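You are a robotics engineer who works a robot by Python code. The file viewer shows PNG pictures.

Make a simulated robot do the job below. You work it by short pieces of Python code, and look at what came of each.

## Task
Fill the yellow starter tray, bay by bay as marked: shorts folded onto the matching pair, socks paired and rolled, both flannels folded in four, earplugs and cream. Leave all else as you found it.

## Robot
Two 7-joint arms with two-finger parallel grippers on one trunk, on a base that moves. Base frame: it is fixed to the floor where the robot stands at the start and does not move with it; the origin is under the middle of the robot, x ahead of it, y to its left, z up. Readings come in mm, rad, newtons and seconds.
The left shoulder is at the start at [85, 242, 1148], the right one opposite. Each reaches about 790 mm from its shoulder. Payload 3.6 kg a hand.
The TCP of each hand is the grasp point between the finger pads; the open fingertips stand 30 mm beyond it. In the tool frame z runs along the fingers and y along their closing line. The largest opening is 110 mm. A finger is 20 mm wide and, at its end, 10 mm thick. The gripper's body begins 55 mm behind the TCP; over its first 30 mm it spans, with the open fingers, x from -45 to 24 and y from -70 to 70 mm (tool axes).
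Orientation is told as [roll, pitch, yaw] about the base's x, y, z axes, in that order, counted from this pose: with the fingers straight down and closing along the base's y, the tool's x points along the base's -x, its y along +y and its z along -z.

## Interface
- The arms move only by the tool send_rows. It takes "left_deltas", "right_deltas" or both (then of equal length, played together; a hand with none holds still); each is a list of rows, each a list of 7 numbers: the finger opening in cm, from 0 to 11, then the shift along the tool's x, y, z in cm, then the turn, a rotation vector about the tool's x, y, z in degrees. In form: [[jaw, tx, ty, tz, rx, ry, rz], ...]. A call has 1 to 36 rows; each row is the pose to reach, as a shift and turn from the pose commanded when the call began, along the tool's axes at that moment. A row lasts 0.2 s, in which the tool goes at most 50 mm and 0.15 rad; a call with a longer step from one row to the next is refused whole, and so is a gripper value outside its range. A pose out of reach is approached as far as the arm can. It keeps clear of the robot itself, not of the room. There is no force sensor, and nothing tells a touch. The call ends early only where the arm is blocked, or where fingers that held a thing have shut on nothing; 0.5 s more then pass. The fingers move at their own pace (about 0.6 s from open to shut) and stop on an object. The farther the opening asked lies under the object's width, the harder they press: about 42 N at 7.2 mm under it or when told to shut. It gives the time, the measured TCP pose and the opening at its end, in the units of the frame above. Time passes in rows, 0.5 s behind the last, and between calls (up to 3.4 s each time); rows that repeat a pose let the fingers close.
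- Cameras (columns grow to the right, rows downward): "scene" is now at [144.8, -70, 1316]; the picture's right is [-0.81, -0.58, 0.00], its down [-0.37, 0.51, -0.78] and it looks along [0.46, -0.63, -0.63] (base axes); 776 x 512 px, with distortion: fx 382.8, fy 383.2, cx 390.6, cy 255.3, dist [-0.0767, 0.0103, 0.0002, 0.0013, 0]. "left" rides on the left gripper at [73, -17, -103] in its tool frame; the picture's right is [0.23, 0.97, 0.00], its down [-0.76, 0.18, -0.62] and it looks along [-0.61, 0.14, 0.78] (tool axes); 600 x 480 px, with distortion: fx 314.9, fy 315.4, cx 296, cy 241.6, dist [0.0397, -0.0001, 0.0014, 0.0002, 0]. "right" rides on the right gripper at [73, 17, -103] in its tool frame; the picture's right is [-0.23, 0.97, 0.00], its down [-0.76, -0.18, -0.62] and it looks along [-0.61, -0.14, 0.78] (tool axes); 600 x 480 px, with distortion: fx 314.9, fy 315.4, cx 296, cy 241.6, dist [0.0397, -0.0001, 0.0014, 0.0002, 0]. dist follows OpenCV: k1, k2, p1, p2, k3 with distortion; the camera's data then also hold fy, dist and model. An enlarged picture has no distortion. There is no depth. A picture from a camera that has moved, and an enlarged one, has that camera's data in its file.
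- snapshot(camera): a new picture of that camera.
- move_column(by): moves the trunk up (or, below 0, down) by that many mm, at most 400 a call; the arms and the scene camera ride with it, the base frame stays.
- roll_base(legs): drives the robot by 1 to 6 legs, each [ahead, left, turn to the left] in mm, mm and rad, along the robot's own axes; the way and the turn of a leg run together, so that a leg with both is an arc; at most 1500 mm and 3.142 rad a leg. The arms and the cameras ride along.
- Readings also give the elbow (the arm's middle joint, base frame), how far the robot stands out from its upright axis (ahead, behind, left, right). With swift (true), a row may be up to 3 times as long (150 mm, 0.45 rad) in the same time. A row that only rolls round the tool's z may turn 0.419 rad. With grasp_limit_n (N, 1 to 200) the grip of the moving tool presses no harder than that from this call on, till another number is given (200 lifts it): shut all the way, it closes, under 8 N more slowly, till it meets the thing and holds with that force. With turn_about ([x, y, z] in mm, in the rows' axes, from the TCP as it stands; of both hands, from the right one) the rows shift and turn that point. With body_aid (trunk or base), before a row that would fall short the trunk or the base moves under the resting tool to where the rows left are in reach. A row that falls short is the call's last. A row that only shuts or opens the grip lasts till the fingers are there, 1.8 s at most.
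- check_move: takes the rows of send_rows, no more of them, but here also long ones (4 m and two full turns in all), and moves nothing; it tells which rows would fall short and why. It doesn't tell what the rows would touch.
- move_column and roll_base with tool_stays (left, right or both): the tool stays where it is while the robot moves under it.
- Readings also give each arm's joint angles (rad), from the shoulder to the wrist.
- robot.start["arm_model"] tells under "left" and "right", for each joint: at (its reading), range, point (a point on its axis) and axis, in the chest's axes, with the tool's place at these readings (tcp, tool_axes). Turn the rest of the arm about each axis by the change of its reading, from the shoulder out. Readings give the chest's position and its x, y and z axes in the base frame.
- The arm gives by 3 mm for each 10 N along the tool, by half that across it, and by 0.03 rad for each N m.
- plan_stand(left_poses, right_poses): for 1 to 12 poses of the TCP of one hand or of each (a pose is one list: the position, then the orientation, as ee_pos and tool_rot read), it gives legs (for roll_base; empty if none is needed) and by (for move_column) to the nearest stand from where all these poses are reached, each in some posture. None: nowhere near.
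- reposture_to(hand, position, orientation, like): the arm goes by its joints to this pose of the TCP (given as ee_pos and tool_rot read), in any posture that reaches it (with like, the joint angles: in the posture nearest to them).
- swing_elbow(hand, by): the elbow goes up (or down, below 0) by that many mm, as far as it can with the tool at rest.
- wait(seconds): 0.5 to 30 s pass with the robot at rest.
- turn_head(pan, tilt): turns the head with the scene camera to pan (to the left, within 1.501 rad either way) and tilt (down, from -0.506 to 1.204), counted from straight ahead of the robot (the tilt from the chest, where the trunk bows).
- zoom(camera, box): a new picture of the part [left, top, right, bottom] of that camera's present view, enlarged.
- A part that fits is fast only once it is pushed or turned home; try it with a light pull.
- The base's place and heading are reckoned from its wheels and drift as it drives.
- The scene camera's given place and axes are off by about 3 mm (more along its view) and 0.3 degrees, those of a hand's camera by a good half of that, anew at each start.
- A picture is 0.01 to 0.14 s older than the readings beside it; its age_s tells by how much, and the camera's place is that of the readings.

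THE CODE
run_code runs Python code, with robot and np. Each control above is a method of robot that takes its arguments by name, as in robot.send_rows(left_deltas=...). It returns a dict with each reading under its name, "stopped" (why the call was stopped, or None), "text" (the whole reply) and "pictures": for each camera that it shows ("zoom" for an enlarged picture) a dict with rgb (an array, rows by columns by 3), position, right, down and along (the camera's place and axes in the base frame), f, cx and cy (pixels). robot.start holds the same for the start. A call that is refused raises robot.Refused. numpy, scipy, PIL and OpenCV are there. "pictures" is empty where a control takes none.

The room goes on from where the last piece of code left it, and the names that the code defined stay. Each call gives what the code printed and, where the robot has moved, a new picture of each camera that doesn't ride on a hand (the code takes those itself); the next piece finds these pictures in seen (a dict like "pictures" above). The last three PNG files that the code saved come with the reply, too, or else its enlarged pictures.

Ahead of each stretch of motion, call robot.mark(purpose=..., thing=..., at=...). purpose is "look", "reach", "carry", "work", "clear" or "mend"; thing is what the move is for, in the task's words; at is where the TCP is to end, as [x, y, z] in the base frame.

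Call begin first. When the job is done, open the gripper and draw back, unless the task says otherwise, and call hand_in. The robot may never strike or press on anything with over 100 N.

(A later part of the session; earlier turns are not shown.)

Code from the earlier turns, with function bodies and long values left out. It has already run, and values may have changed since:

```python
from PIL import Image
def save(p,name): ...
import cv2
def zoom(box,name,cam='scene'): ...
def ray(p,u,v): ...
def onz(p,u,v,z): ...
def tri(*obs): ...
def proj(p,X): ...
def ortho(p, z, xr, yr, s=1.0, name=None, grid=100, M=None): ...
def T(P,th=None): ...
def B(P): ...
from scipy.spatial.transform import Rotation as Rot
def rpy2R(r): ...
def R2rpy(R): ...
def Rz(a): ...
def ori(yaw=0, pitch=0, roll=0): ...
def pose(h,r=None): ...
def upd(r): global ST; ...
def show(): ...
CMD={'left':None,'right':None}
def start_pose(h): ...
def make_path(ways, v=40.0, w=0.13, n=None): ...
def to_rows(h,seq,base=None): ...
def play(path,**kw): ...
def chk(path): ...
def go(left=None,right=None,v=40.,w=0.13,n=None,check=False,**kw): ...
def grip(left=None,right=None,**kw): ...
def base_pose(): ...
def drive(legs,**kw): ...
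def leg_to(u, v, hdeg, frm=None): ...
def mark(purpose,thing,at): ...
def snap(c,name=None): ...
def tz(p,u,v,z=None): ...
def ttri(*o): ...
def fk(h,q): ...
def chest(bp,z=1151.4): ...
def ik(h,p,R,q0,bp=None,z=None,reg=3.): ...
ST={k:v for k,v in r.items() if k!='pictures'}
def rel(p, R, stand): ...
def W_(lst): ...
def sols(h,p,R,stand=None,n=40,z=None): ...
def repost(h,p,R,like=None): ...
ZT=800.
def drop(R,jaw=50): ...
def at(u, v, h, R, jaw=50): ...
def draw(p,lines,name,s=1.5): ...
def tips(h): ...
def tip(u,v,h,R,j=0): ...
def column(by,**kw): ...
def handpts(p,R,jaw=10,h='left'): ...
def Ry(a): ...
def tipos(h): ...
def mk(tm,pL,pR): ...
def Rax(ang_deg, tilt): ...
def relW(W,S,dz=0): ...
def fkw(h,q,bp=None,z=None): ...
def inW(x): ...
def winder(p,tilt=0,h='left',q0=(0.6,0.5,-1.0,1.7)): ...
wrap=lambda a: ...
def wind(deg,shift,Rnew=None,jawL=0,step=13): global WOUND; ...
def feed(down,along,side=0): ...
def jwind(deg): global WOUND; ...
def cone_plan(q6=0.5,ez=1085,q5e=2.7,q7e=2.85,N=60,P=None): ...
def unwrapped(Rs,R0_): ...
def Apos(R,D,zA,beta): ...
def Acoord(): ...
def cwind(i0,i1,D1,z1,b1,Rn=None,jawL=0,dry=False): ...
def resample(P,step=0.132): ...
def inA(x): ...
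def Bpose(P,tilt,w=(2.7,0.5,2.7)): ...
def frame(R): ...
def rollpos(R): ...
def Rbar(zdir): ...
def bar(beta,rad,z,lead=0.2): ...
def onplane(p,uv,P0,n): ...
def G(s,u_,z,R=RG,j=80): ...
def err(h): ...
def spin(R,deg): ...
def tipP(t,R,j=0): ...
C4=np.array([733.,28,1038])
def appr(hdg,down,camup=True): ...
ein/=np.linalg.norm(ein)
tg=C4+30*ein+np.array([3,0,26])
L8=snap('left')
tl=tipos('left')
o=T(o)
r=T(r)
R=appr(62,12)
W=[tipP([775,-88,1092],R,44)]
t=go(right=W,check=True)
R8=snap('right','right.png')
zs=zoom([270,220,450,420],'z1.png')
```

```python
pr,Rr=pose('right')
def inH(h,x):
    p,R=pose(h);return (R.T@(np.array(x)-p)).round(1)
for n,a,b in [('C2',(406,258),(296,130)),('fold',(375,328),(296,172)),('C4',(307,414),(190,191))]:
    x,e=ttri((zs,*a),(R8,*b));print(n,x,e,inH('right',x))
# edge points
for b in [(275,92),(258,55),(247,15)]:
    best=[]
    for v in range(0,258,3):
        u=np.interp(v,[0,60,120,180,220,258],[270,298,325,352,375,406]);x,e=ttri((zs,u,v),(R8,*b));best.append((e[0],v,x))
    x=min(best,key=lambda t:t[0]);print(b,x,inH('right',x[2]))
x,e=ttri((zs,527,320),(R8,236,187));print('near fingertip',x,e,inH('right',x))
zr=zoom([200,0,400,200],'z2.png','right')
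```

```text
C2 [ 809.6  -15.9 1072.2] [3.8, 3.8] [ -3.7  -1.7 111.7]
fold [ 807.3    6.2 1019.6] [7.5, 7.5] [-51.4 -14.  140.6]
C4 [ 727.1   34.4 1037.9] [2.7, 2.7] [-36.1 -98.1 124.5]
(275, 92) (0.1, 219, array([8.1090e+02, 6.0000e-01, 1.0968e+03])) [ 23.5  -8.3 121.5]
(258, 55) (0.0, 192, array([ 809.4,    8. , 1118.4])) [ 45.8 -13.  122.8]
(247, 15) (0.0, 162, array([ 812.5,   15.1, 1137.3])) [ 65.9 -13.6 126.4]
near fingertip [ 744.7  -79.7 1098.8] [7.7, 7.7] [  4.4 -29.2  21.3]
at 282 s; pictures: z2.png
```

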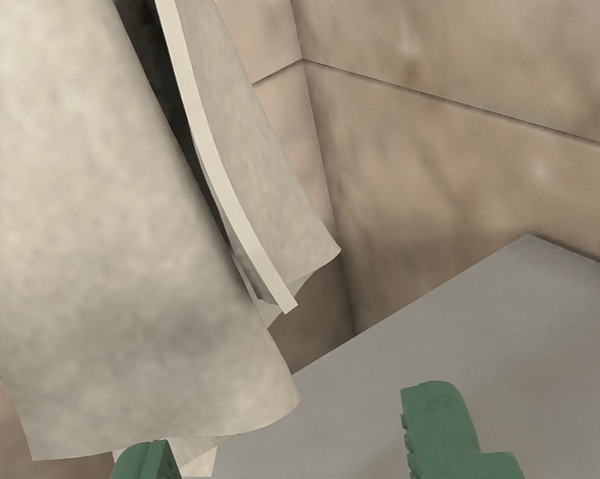

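```python
pr,Rr=start_pose('right')
W=[(pr+Rr@[20,3,60],Rr,34),(pr+Rr@[22,2,121],Rr,34)]
t=go(right=W,v=25,check=True)
if 'every row' in t: go(right=W,v=25)
R8=snap('right','right.png');zs=zoom([270,220,450,420],'z1.png')
```

```text
6 rows: every row is in reach
at 285 s; pictures: scene, right.png, z1.png
```

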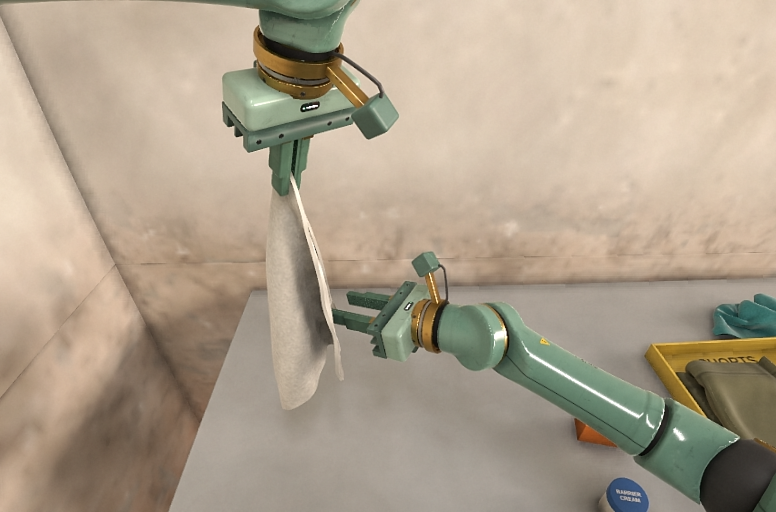

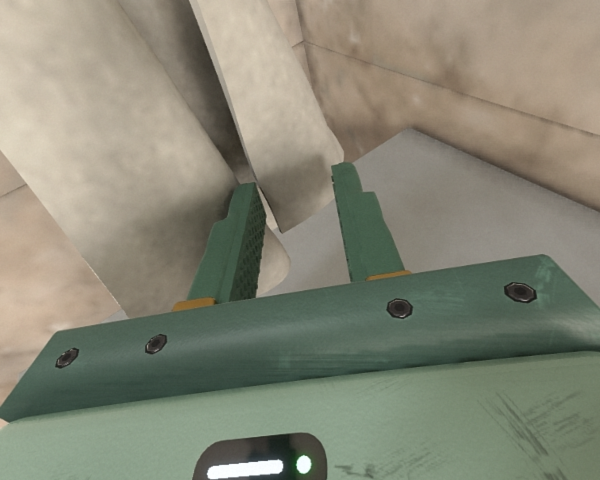

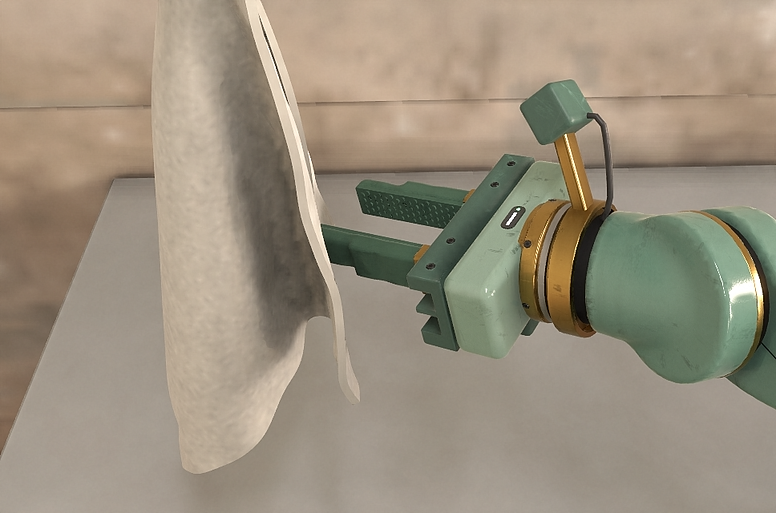

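```python
mark("mend","white flannel, second corner",pose('right')[0])
pr,Rr=start_pose('right')
go(right=[(pr+Rr@[-10,4,-55],Rr,34)],v=15)
upd(robot.wait(seconds=1.5))
R8=snap('right','right.png');zs=zoom([270,220,450,420],'z1.png');zr=zoom([200,50,400,250],'z2.png','right')
```

```text
at 290 s; pictures: scene, right.png, z1.png, z2.png
```

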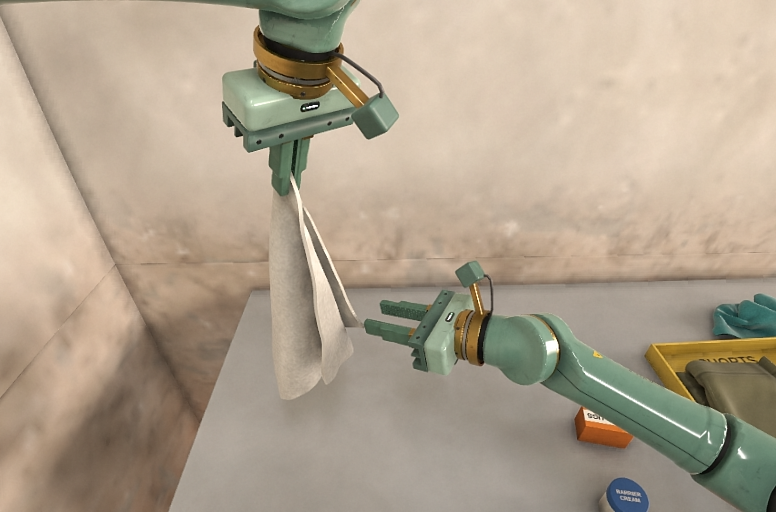

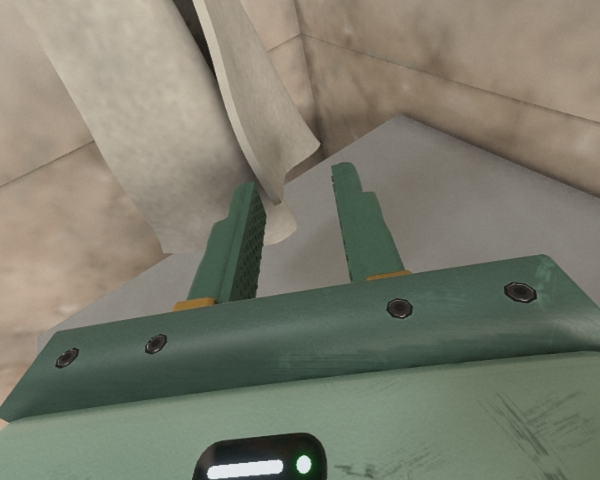

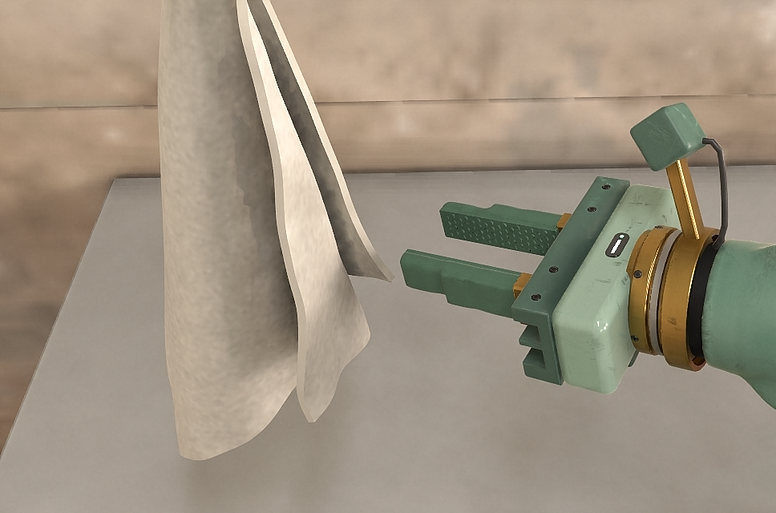

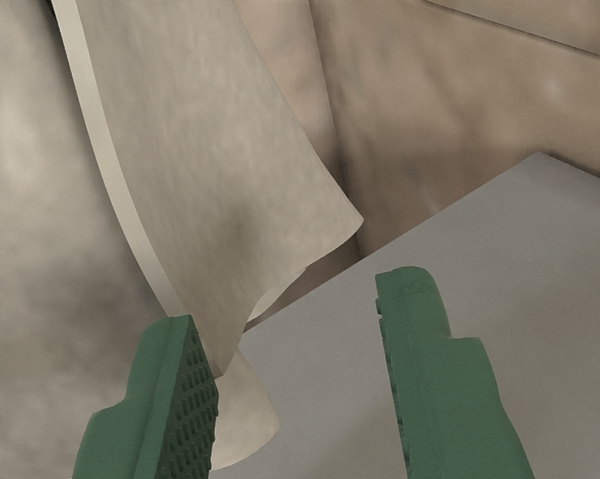

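```python
ims=[]
for i in range(8):
    p=snap('right');ims.append(p['rgb'][100:260,210:350])
Image.fromarray(cv2.resize(np.vstack([np.hstack(ims[:4]),np.hstack(ims[4:])]),None,fx=2,fy=2)).save('a.png')
R8=p;zs=zoom([270,220,450,420],'z1.png');zr=zoom([200,50,400,250],'z2.png','right')
```

```text
at 291 s; pictures: a.png, z1.png, z2.png
```

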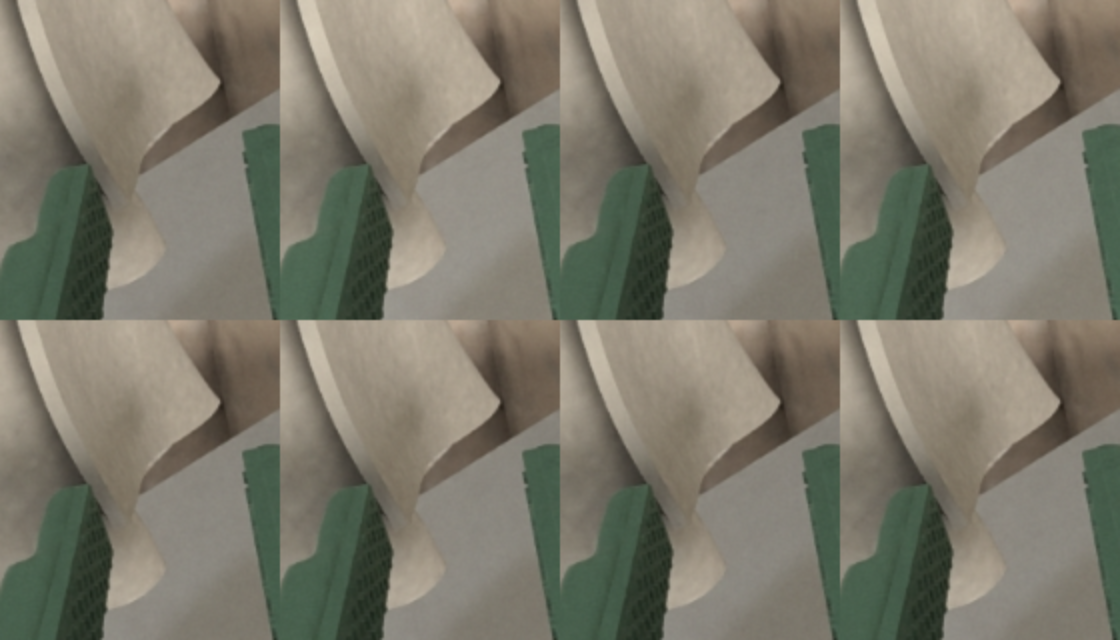

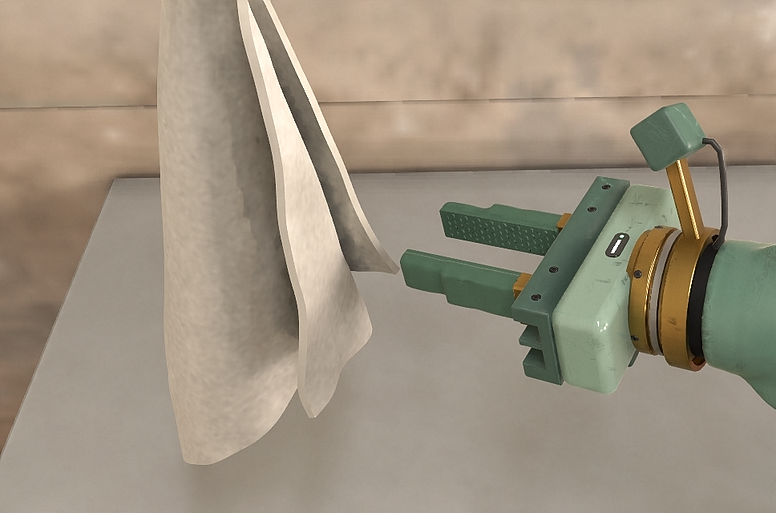

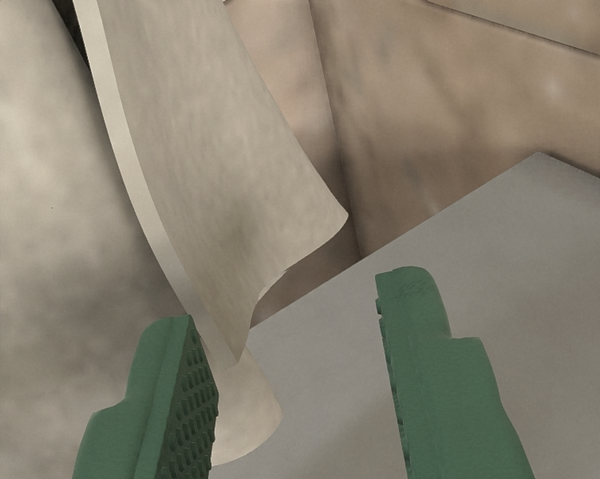

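```python
for n,a,b in [('C2',(397,272),(229,366)),('fold',(371,338),(280,418))]:
    x,e=ttri((zs,*a),(zr,*b));print(n,x,e,inH('right',x))
for b in [(185,290),(140,200),(110,100),(90,10)]:
    best=[]
    for v in range(0,272,2):
        u=np.interp(v,[0,60,120,180,230,272],[268,297,322,347,367,397]);x,e=ttri((zs,u,v),(zr,*b));best.append((e[0],v,x))
    x=min(best,key=lambda t:t[0]);print(b,x[:2],inH('right',x[2]))
print('near fingertip top inner corner',inH('right',ttri((zs,410,250),(zr,190,315))[0]),ttri((zs,410,250),(zr,190,315))[1])
print('far fingertip top inner corner',inH('right',ttri((zs,440,210),(zr,377,273))[0]))
```

```text
C2 [ 799.9  -10.2 1069.5] [3.2, 3.2] [-17.7 -19.1  46.5]
fold [ 809.4   12.6 1012.1] [11.2, 11.2] [-68.7 -21.1  82.5]
(185, 290) (0.2, 240) [  3.8 -22.9  52.3]
(140, 200) (0.1, 214) [ 24.6 -26.1  53.5]
(110, 100) (0.1, 186) [ 43.4 -25.8  55.9]
(90, 10) (0.3, 160) [ 58.7 -24.3  59.4]
near fingertip top inner corner [  3.8 -20.3  31.5] [3.6, 3.6]
far fingertip top inner corner [ 3.4 17.2 33. ]
at 291 s; pictures: none, as the robot has not moved
```

```python
pr,Rr=start_pose('right')
go(right=[(pr+Rr@[1,-12,8],Rr,34),(pr+Rr@[2,-13,41],Rr,34)],v=12)
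R8=snap('right','right.png');zs=zoom([270,220,450,420],'z1.png');zr=zoom([200,90,400,290],'z2.png','right')
```

```text
at 293 s; pictures: scene, right.png, z1.png, z2.png
```

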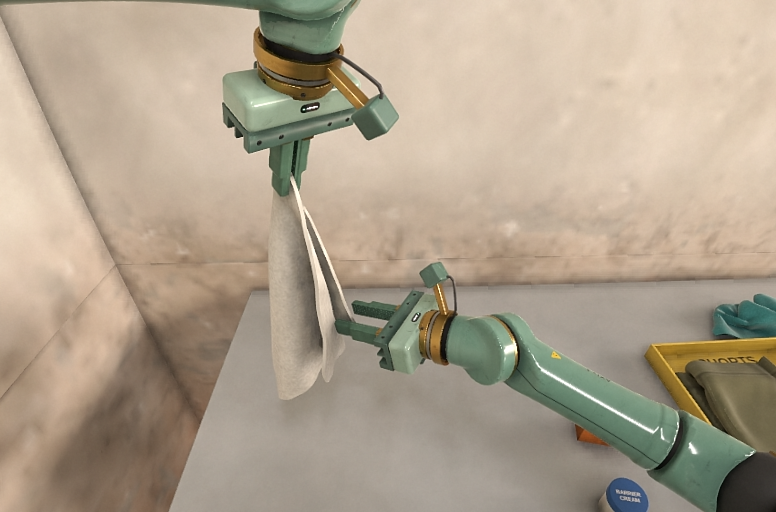

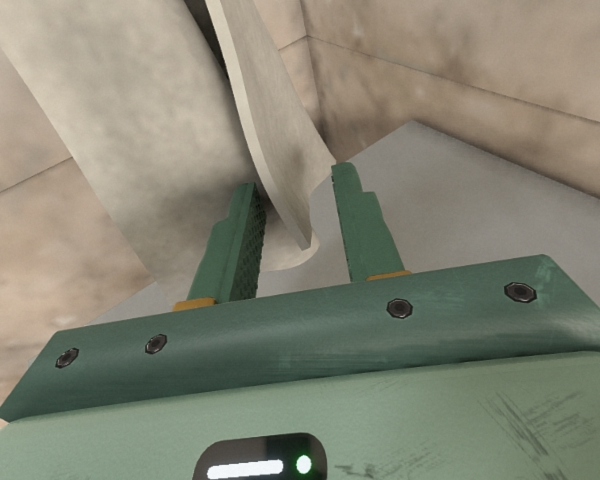

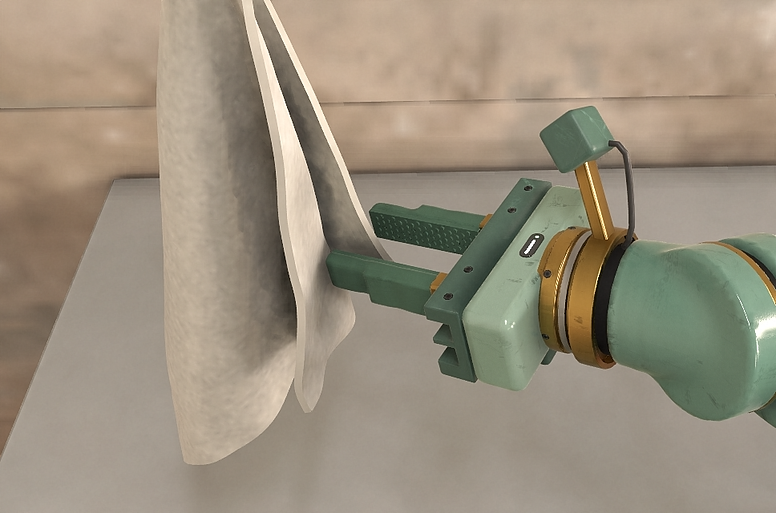

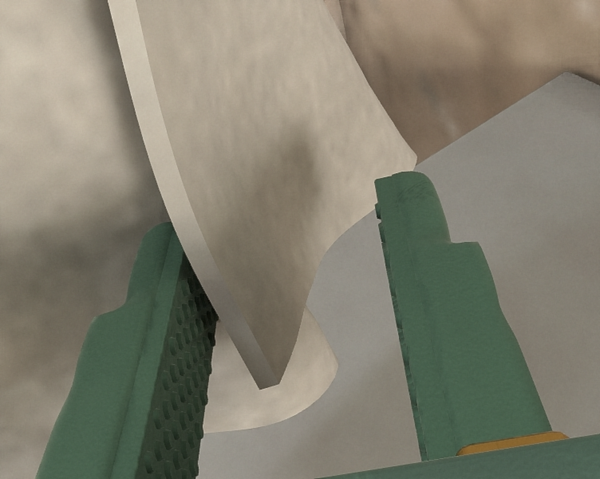

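```python
grip(right=0,grasp_limit_n=200);show()
R8=snap('right','right.png');zs=zoom([270,220,450,420],'z1.png')
print(np.linalg.norm(tipos('left')-tipos('right')))
```

```text
left [ 780.6   52.6 1317.7] [ -0.1 -23.9  43. ] jaw 2.8 q [ 2.36  0.25 -1.98  1.48  2.51 -1.92  2.44] elb [ 563.  241. 1499.]
right [ 804.5  -14.1 1090.1] [  -1.1   78.  -119.1] jaw 2.8 q [ 0.83  0.44 -1.04  1.68 -2.11  0.44 -0.39] elb [ 539. -405. 1103.]
base [281.9 -51.1] 0.1 chest z 1302.9 t 294.1 out [550.0, 320.0, 370.0, 430.0] stopped None
214.46919299614024
at 295 s; pictures: scene, right.png, z1.png
```

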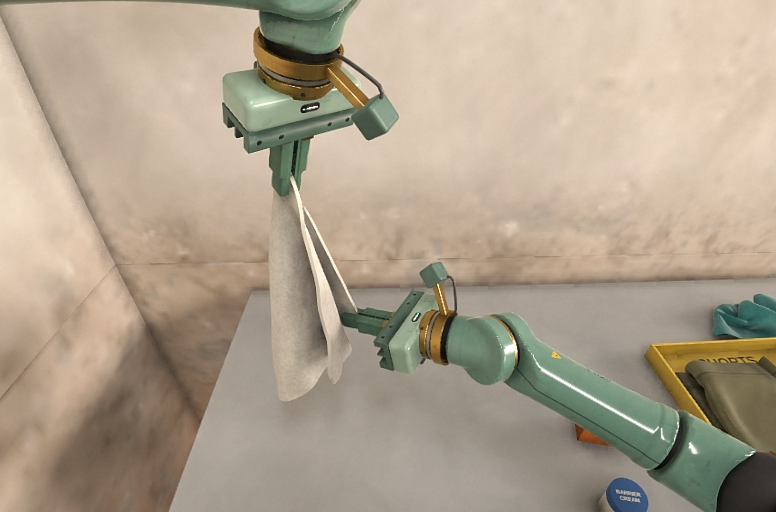

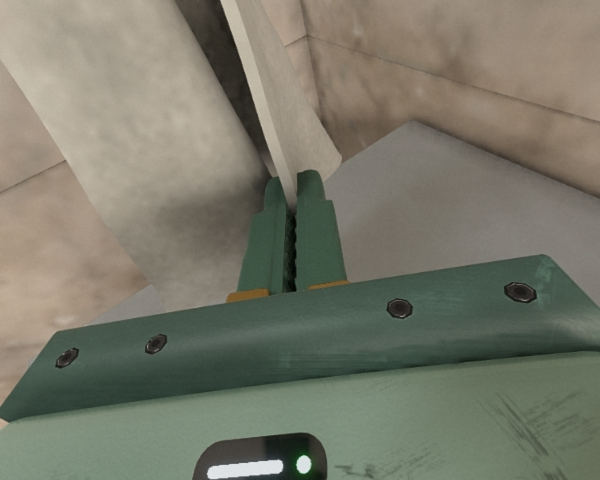

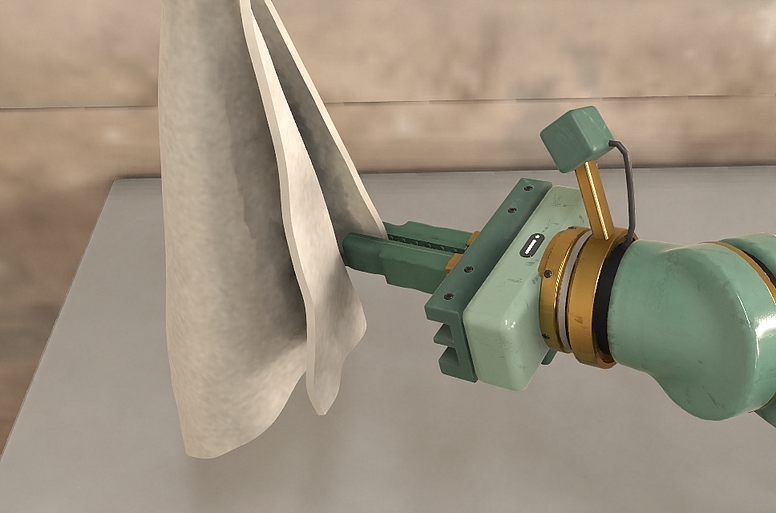

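```python
tl,tr=tipos('left'),tipos('right')
from scipy.spatial.transform import Slerp
def spreadW(Mend,Dend,RLs,RRs,n=4):
    tl,tr=tipos('left'),tipos('right');M0=(tl+tr)/2;e0=tl-tr;D0=np.linalg.norm(e0);e0/=D0
    ax=np.cross(e0,[0,1,0]);an=np.arccos(e0[1]);ax/=np.linalg.norm(ax)
    WL=[];WR=[]
    for i in range(1,n+1):
        x=i/n;e=Rot.from_rotvec(ax*an*x).apply(e0);M=M0+(np.array(Mend)-M0)*x;D=D0+(Dend-D0)*x
        WL.append(tipP(M+e*D/2,RLs(x)));WR.append(tipP(M-e*D/2,RRs(x)))
    return WL,WR
Rr0=start_pose('right')[1]
sl=Slerp([0,1],Rot.from_matrix([Rr0,ori(-90,14)]))
WL,WR=spreadW([735,-45,1185],222,lambda x:ori(43-133*x,-24+2*x),lambda x:sl(x).as_matrix())
t=go(left=WL,right=WR,v=30,check=True)
mark("work","white flannel, spread it",WR[-1][0])
if 'every row' in t: go(left=WL,right=WR,v=30)
upd(robot.turn_head(pan=0.0,tilt=0.8));show();print(err('left'),err('right'))
S19=snap('scene');R8=snap('right','right.png');L8=snap('left','left.png')
```

```text
19 rows: every row is in reach
left [ 734.5   78.  1213.7] [ -0.1 -21.9 -90.1] jaw 2.8 q [ 1.66  0.74 -1.33  1.79  2.39 -1.79  0.07] elb [ 574.  379. 1316.]
right [ 733.9 -161.4 1214.5] [ -0.1  13.8 -90.2] jaw 2.8 q [ 1.79  0.63 -1.47  1.75 -1.89  1.83 -1.  ] elb [ 590. -453. 1348.]
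base [281.9 -51.1] 0.1 chest z 1302.9 t 301.7 out [510.0, 320.0, 500.0, 470.0] stopped None
[-0.5  0.8  0.9] [-1.1  1.8  0.4]
at 302 s; pictures: scene, right.png, left.png
```

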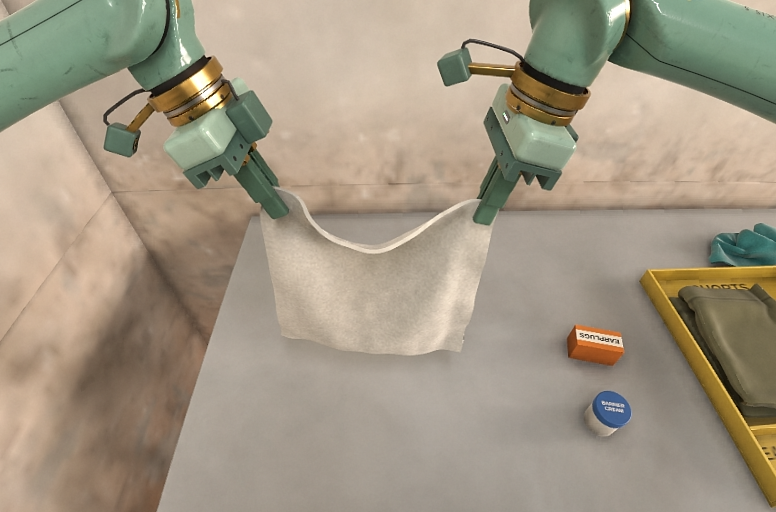

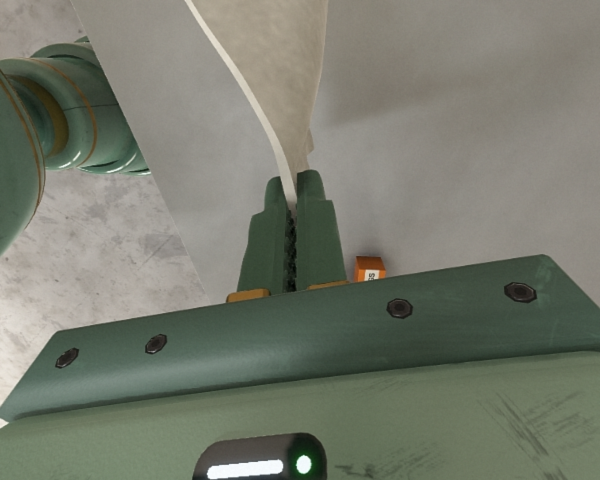

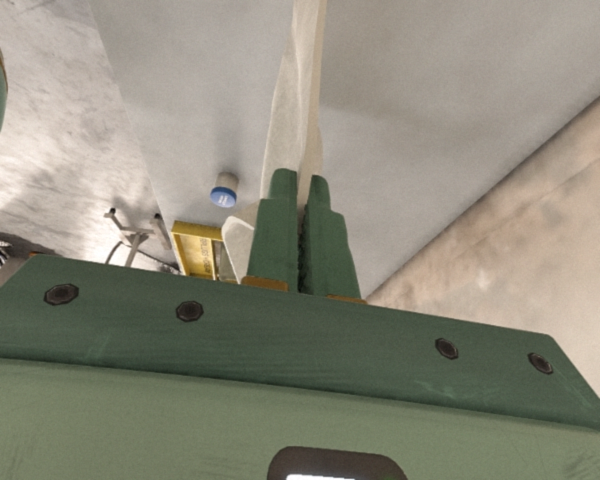

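```python
zs=zoom([240,160,520,370],'z1.png')
def onu(p,uv,u): return onplane(p,uv,np.array([u,0,0.]),np.array([1.,0,0])).round()
for n,uv in dict(BL=(281,335),BR=(462,350),BM=(370,354),TLedge=(262,208),TRedge=(494,218),TLtop=(281,187),TRtop=(476,199),mid=(375,250)).items(): print(n,onu(S19,uv,737))
print(tipos('left'),tipos('right'),onu(S19,(281,215),725),onu(S19,(484,224),725))
```

```text
BL [737. 126. 930.]
BR [ 737. -173.  883.]
BM [737. -16. 871.]
TLedge [ 737.   93. 1191.]
TRedge [ 737. -171. 1176.]
TLtop [ 737.   66. 1220.]
TRtop [ 737. -146. 1203.]
mid [ 737.  -33. 1124.]
[ 735.   66. 1185.] [ 735. -156. 1185.] [ 725.   69. 1191.] [ 725. -157. 1177.]
at 302 s; pictures: z1.png
```

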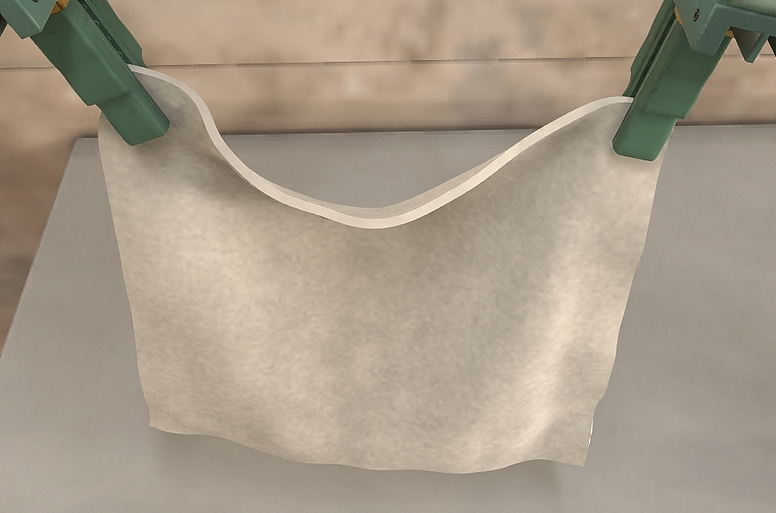

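```python
VL,VR=81.,-171.
def pair(u,h,tilt=0,dv=0,du=0,dzR=17):
    return tipP([u+du,VL+dv,ZT+h],Ry(-tilt)@ori(-90,-22)),tipP([u-du,VR+dv,ZT+h+dzR],Ry(-tilt)@ori(-90,14))
P=[pair(690,350),pair(625,290),pair(640,262),pair(695,232),pair(765,165),pair(835,98)]
WL=[p[0] for p in P];WR=[p[1] for p in P]
P2=[pair(780,95,8),pair(720,60,18),pair(675,18,25)]
go(left=WL+[p[0] for p in P2],right=WR+[p[1] for p in P2],v=24,check=True)
t=go(left=WL,right=WR,v=24,check=True)
mark("work","white flannel, first fold",P2[-1][0][0])
if 'every row' in t: go(left=WL,right=WR,v=24)
show();print(err('left'),err('right'))
S19=snap('scene');ortho(S19,804,(520,1000),(-280,200),1.8,'o.png',M=B,grid=50);
```

```text
28 rows: right hand would fall short: row 27, 28 (row 27: joint 5 at its end (1 is at the shoulder); short by 16.0 mm and 0.035 rad; another posture of the arm reaches the last pose; with body_aid the robot looks for a place from which the rows are in reach)
20 rows: every row is in reach
left [834.6  93.  926. ] [ -0.1 -22.2 -90.1] jaw 2.8 q [ 1.14  0.44 -1.31  1.04  1.91 -1.4  -0.69] elb [ 586.  297. 1168.]
right [ 834.2 -176.6  944.1] [  0.1  14.1 -90.2] jaw 2.8 q [ 1.32  0.39 -1.59  1.09 -1.96  1.36 -1.29] elb [ 608. -387. 1208.]
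base [281.9 -51.1] 0.1 chest z 1302.9 t 306.7 out [610.0, 320.0, 420.0, 400.0] stopped None
[-0.4  0.8  0.2] [-0.8  1.6 -0. ]
at 307 s; pictures: scene, o.png
```

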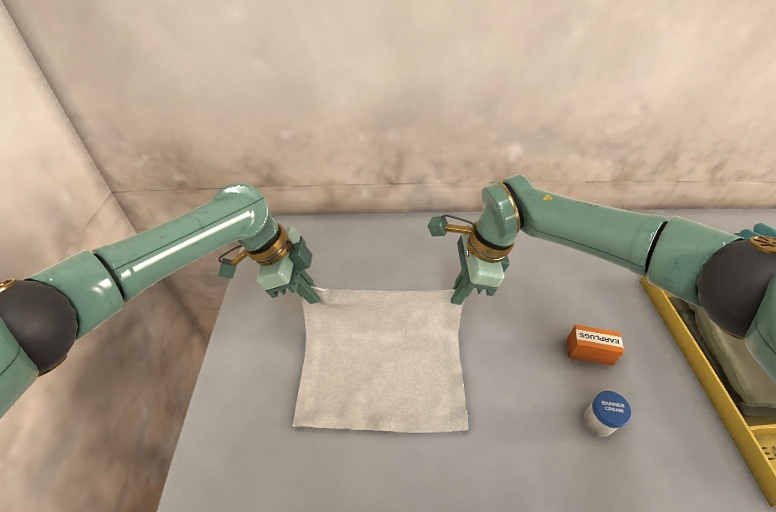

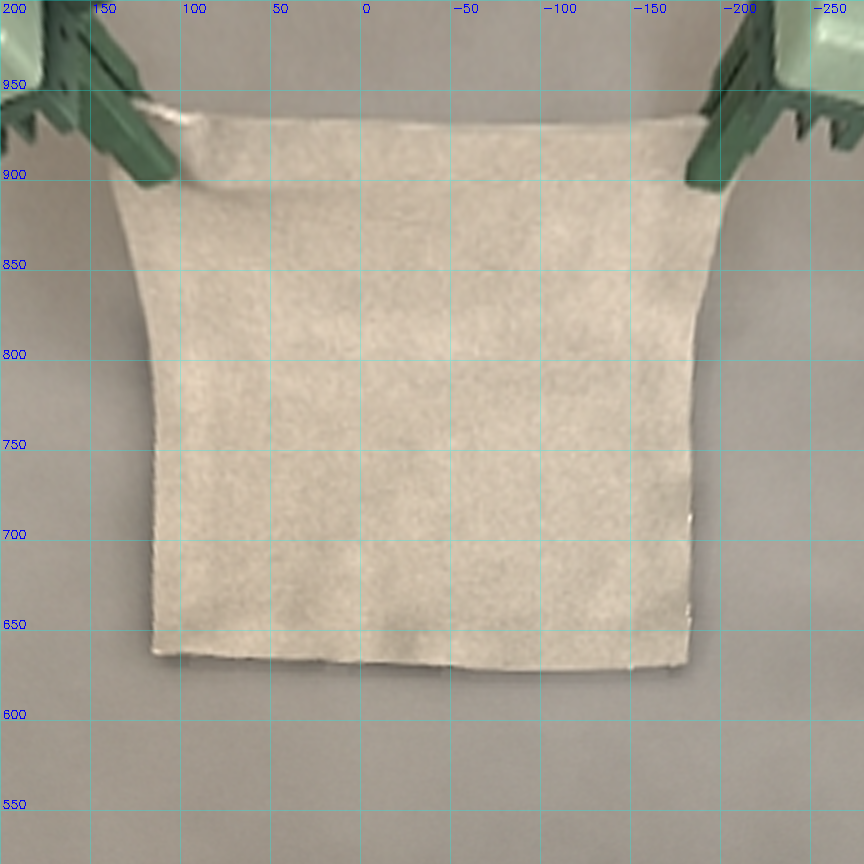

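```python
def lp(u,h,t): return tipP([u,87,ZT+h],Ry(-t)@ori(-90,-22))
def rp(u,h,t): return tipP([u,-166,ZT+h],Ry(-t)@ori(-90,16))
WL=[lp(785,95,8),lp(720,60,18),lp(680,28,24),lp(667,17,25)];WR=[rp(780,108,4),rp(710,72,10),rp(667,36,14),rp(653,24,15)]
t=go(left=WL,right=WR,v=20,check=True)
if 'every row' in t: go(left=WL,right=WR,v=20)
show();print(err('left'),err('right'))
S19=snap('scene');ortho(S19,806,(520,1000),(-280,200),1.8,'o.png',M=B,grid=50);R8=snap('right','right.png');L8=snap('left','left.png')
```

```text
12 rows: every row is in reach
left [654.4  99.  842.8] [ 26.7 -20.  -99.8] jaw 2.8 q [ 0.58  0.84 -1.33  1.91  0.68 -0.87 -0.16] elb [ 444.  404. 1107.]
right [ 644.5 -172.5  852.6] [ 15.5  15.3 -85.8] jaw 2.8 q [ 0.96  0.73 -1.7   1.92 -2.8   1.08 -0.44] elb [ 518. -479. 1141.]
base [281.9 -51.1] 0.1 chest z 1302.9 t 309.4 out [410.0, 320.0, 530.0, 490.0] stopped None
[-0.8  0.8  0.6] [-1.   1.8  0.7]
at 309 s; pictures: scene, o.png, right.png, left.png
```

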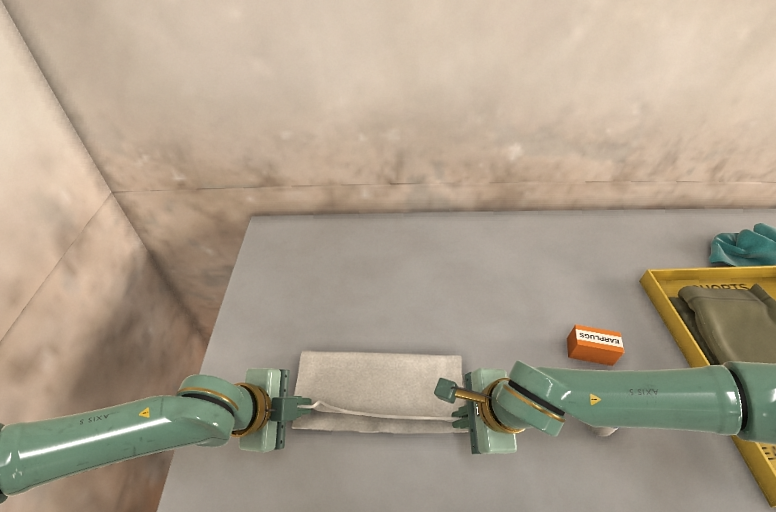

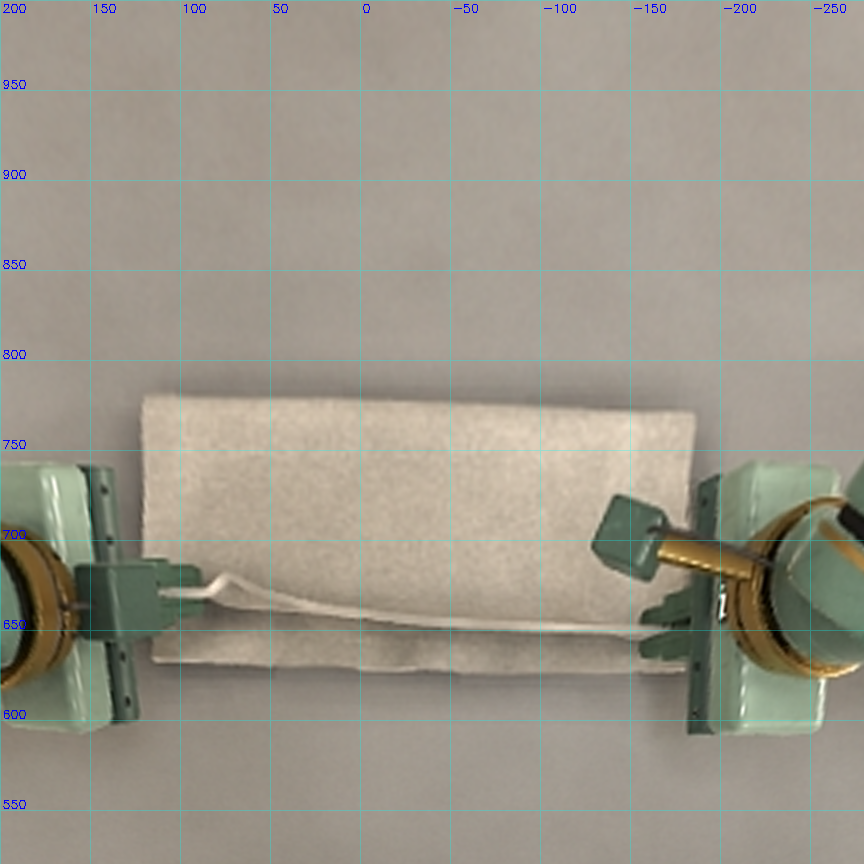

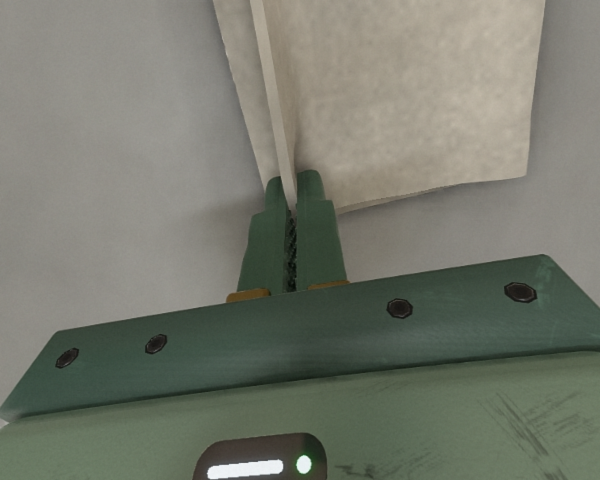

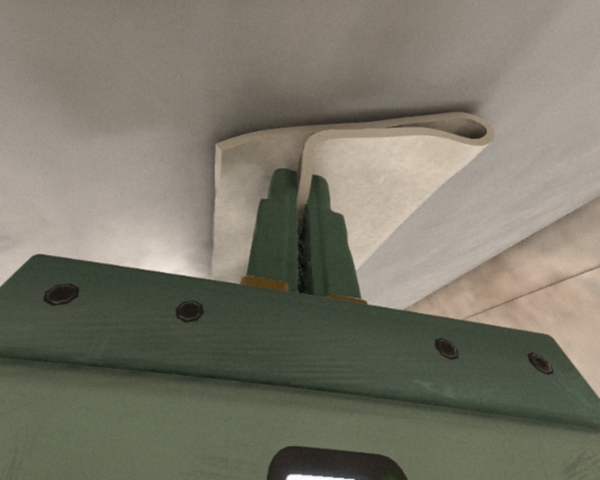

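```python
import inspect
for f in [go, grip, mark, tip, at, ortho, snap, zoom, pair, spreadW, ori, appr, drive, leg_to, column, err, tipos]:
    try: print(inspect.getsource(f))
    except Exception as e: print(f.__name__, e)
show()
s=snap('scene','s.png')
```

```text
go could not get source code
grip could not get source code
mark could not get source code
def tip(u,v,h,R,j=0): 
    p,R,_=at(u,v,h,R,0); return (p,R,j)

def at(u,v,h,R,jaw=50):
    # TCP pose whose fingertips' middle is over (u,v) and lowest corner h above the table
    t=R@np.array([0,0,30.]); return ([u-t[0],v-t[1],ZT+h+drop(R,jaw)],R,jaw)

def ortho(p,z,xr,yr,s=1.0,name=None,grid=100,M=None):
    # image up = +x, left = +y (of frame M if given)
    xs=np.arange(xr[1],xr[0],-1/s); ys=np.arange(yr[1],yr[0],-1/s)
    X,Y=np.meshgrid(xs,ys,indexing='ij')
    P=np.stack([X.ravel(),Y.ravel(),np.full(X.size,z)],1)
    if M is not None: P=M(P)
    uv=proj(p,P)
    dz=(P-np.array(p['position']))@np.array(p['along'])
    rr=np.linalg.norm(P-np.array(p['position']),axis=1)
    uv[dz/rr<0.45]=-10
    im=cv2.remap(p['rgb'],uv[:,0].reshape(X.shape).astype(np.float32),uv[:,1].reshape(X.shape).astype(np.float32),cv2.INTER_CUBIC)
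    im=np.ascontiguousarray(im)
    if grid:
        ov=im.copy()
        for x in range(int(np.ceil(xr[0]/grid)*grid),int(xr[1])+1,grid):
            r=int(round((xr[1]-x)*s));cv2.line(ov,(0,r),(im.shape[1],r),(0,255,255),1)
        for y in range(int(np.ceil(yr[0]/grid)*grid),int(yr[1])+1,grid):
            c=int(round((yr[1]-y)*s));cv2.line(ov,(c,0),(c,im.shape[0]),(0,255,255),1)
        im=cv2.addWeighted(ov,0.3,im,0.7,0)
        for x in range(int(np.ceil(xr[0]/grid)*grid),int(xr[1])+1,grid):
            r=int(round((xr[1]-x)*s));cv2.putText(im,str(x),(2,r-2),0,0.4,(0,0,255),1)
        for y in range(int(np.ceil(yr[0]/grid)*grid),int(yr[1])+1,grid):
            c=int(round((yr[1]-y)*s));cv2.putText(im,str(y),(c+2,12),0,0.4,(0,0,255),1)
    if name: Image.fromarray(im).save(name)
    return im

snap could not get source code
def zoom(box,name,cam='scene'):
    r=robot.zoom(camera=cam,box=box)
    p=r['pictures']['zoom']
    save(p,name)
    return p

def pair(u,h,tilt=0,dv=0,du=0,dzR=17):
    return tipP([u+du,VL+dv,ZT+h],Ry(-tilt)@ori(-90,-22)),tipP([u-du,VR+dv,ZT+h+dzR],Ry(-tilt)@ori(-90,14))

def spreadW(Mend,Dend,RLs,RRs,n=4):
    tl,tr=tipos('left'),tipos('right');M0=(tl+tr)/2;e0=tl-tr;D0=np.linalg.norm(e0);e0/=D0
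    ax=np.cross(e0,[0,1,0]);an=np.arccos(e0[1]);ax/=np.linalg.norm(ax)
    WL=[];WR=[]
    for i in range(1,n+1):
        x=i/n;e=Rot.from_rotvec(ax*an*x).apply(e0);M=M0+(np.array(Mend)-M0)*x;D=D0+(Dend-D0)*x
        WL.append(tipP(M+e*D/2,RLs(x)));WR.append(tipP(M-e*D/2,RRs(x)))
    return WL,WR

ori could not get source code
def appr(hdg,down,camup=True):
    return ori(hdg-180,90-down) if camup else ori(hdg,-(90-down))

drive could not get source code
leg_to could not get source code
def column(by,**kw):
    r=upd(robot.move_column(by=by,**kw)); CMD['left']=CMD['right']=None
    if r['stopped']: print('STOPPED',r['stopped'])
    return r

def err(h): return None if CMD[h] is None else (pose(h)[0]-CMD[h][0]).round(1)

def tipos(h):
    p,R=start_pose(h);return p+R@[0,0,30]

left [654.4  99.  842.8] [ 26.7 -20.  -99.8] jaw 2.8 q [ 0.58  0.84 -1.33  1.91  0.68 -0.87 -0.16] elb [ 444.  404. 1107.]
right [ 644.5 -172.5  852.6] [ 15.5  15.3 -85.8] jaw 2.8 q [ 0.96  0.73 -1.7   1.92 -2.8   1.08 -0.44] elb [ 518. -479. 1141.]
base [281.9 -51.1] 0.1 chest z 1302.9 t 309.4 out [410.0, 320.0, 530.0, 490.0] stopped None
at 309 s; pictures: s.png
```

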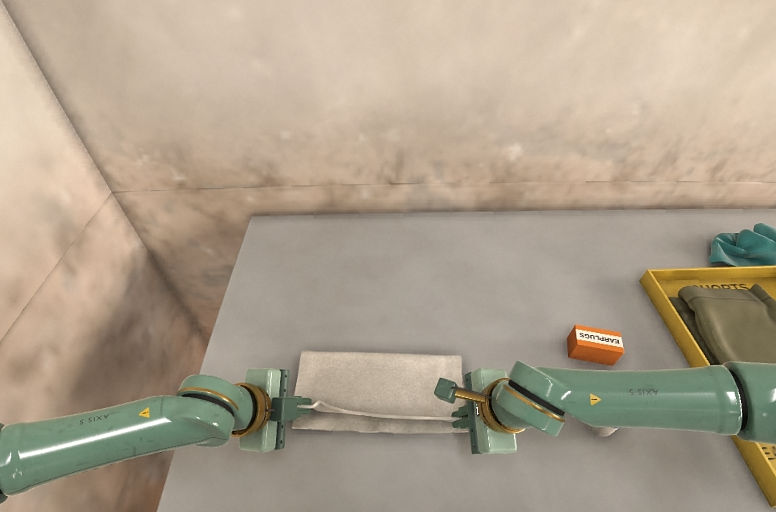

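```python
z=zoom([270,330,510,490],'z.png')
l=snap('left','l.png'); r=snap('right','r.png')
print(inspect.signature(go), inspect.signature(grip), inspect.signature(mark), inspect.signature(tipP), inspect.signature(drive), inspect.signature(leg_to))
print(tipos('left'),tipos('right'),err('left'),err('right'))
```

```text
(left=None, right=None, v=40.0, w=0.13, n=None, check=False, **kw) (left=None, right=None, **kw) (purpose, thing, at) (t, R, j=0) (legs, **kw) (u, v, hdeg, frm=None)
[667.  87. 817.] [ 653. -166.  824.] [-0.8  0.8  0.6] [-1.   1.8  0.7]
at 309 s; pictures: z.png, l.png, r.png
```

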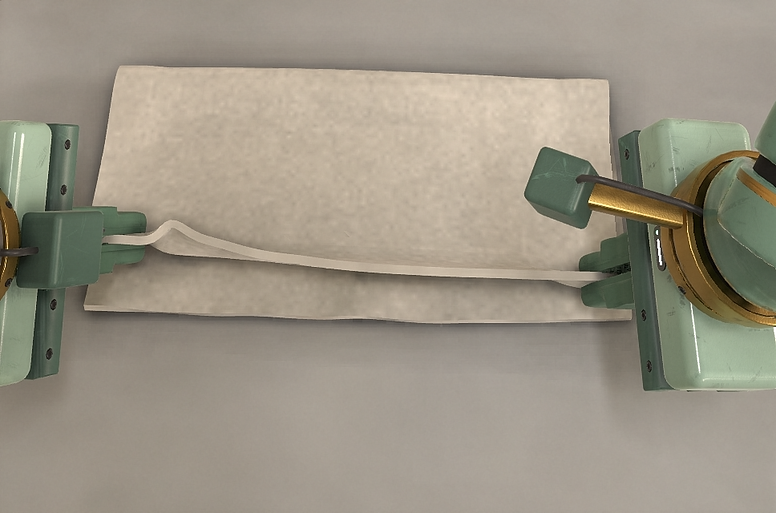

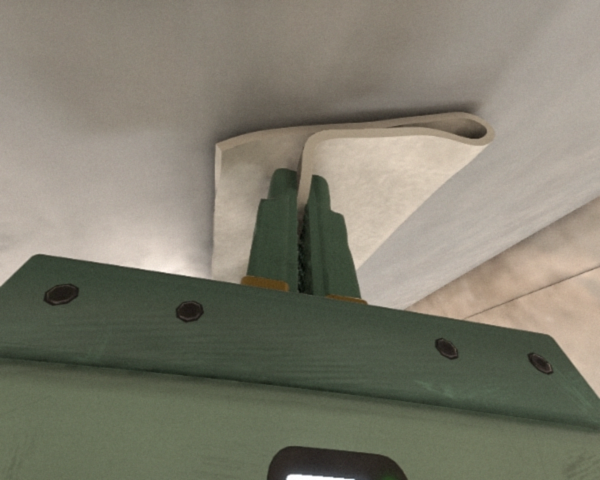

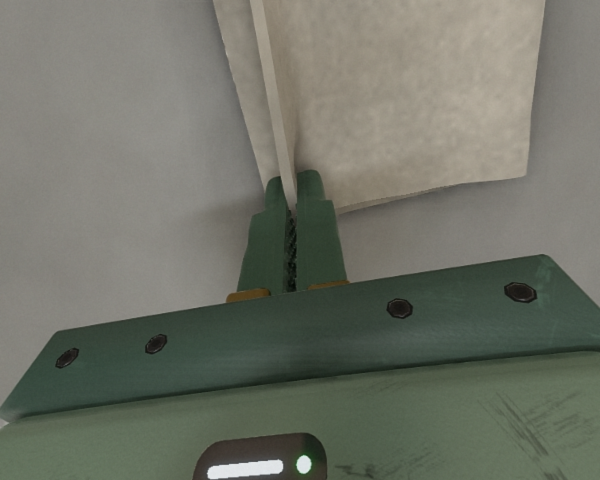

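```python
pL,RL=start_pose('left');pR,RR=start_pose('right')
WL=[(pL+[-3,0,1],RL,22),(pL+[-26,4,12],RL,22),(pL+[-50,20,50],RL,22),(np.array([600,170,960.]),ori(-90,-15),22)]
WR=[(pR+[-3,0,1],RR,22),(pR+[-22,-3,12],RR,22),(pR+[-42,-14,50],RR,22),(np.array([620,-215,960.]),ori(-70,8),22)]
print(go(left=WL,right=WR,check=True))
```

```text
7 rows: every row is in reach
every row is in reach
at 309 s; pictures: scene
```

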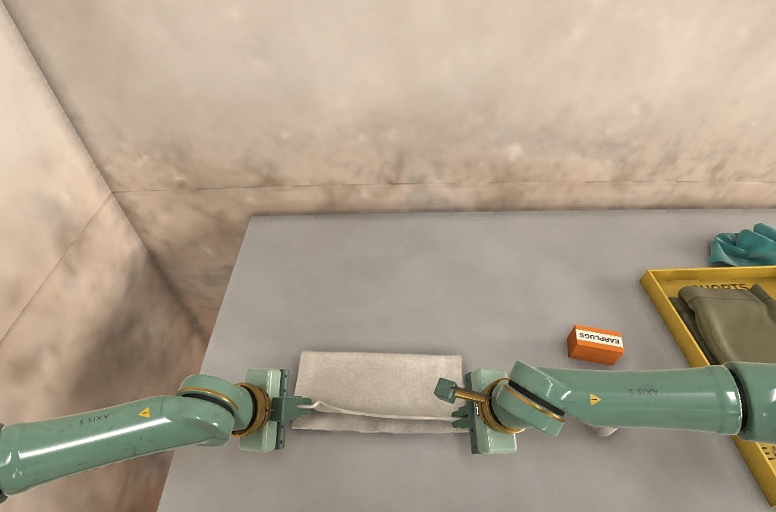

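```python
mark('clear','white flannel',[620,-215,960])
grip(left=22,right=22)
go(left=WL,right=WR,v=30)
show()
z=zoom([270,330,510,490],'z.png')
```

```text
left [609.4 113.  879.5] [ 26.6 -20.  -99.8] jaw 21.7 q [ 0.52  0.98 -1.31  2.15  0.63 -0.97 -0.05] elb [ 417.  434. 1128.]
right [ 612.6 -181.   879.4] [ 15.6  15.3 -85.8] jaw 21.7 q [ 1.25  0.74 -2.06  2.1  -2.87  1.02 -0.1 ] elb [ 547. -485. 1196.]
base [282.  -51.2] 0.1 chest z 1303.1 t 311.5 out [370.0, 320.0, 550.0, 510.0] stopped None
at 312 s; pictures: scene, z.png
```

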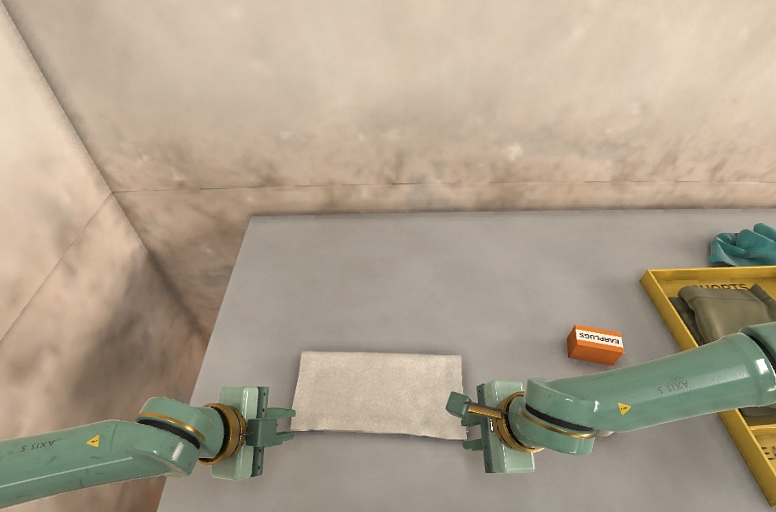

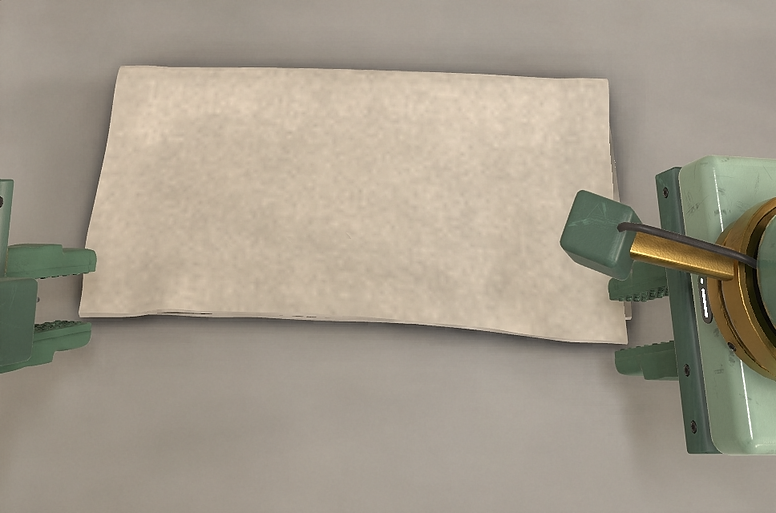

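```python
print(ST['text'][:1500])
print(CMD)
o=ortho(z,808,(590,820),(-230,160),2.5,'o.png',M=B,grid=50)
```

```text
t: 311.5
left_ee_pos: [613.2, -90.0, 879.5]
left_tool_rot: [0.464, -0.349, -2.07]
left_gripper_width: 21.7
left_joint angles: [0.517, 0.981, -1.307, 2.152, 0.634, -0.969, -0.052]
left_elbow: [535.1, 275.9, 1128.0]
right_ee_pos: [521.3, -369.2, 879.4]
right_tool_rot: [0.272, 0.267, -1.827]
right_gripper_width: 21.7
right_joint angles: [1.248, 0.744, -2.058, 2.101, -2.871, 1.023, -0.103]
right_elbow: [361.0, -636.0, 1196.0]
right hand out of reach, approached as far as the arm can: row 3 (row 3: joint 5 at its end (1 is at the shoulder); short by 12.0 mm and 0.0 rad)
left joints allow a turn about the tool's z of: [4.014, -4.189]
right joints allow a turn about the tool's z of: [3.316, -2.967]
trunk travel left (down, up): [-416.0, 347.0]
robot x, y, heading: [250.3, -139.6, -0.327]
stands out: [370.0, 320.0, 550.0, 510.0]
chest position: [271.4, -146.9, 1303.1]
chest axes: [[0.9443, -0.3228, -0.0639], [0.3235, 0.9462, 0.0], [0.0604, -0.0207, 0.998]]
head pan, tilt: [-0.002, 0.799]
{'left': (array([600., 170., 960.]), array([[-2.72351586e-16,  1.00000000e+00,  8.32667268e-17],
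       [ 9.65925826e-01,  2.82759927e-16, -2.58819045e-01],
       [-2.58819045e-01,  0.00000000e+00, -9.65925826e-01]])), 'right': (array([ 620., -215.,  960.]), array([[-3.38691627e-01,  9.39692621e-01, -4.76000039e-02],
       [ 9.30547597e-01,  3.42020143e-01,  1.30779936e-01],
       [ 1.39173101e-01,  1.38777878e-17, -9.90268069e-01]]))}
at 312 s; pictures: o.png
```

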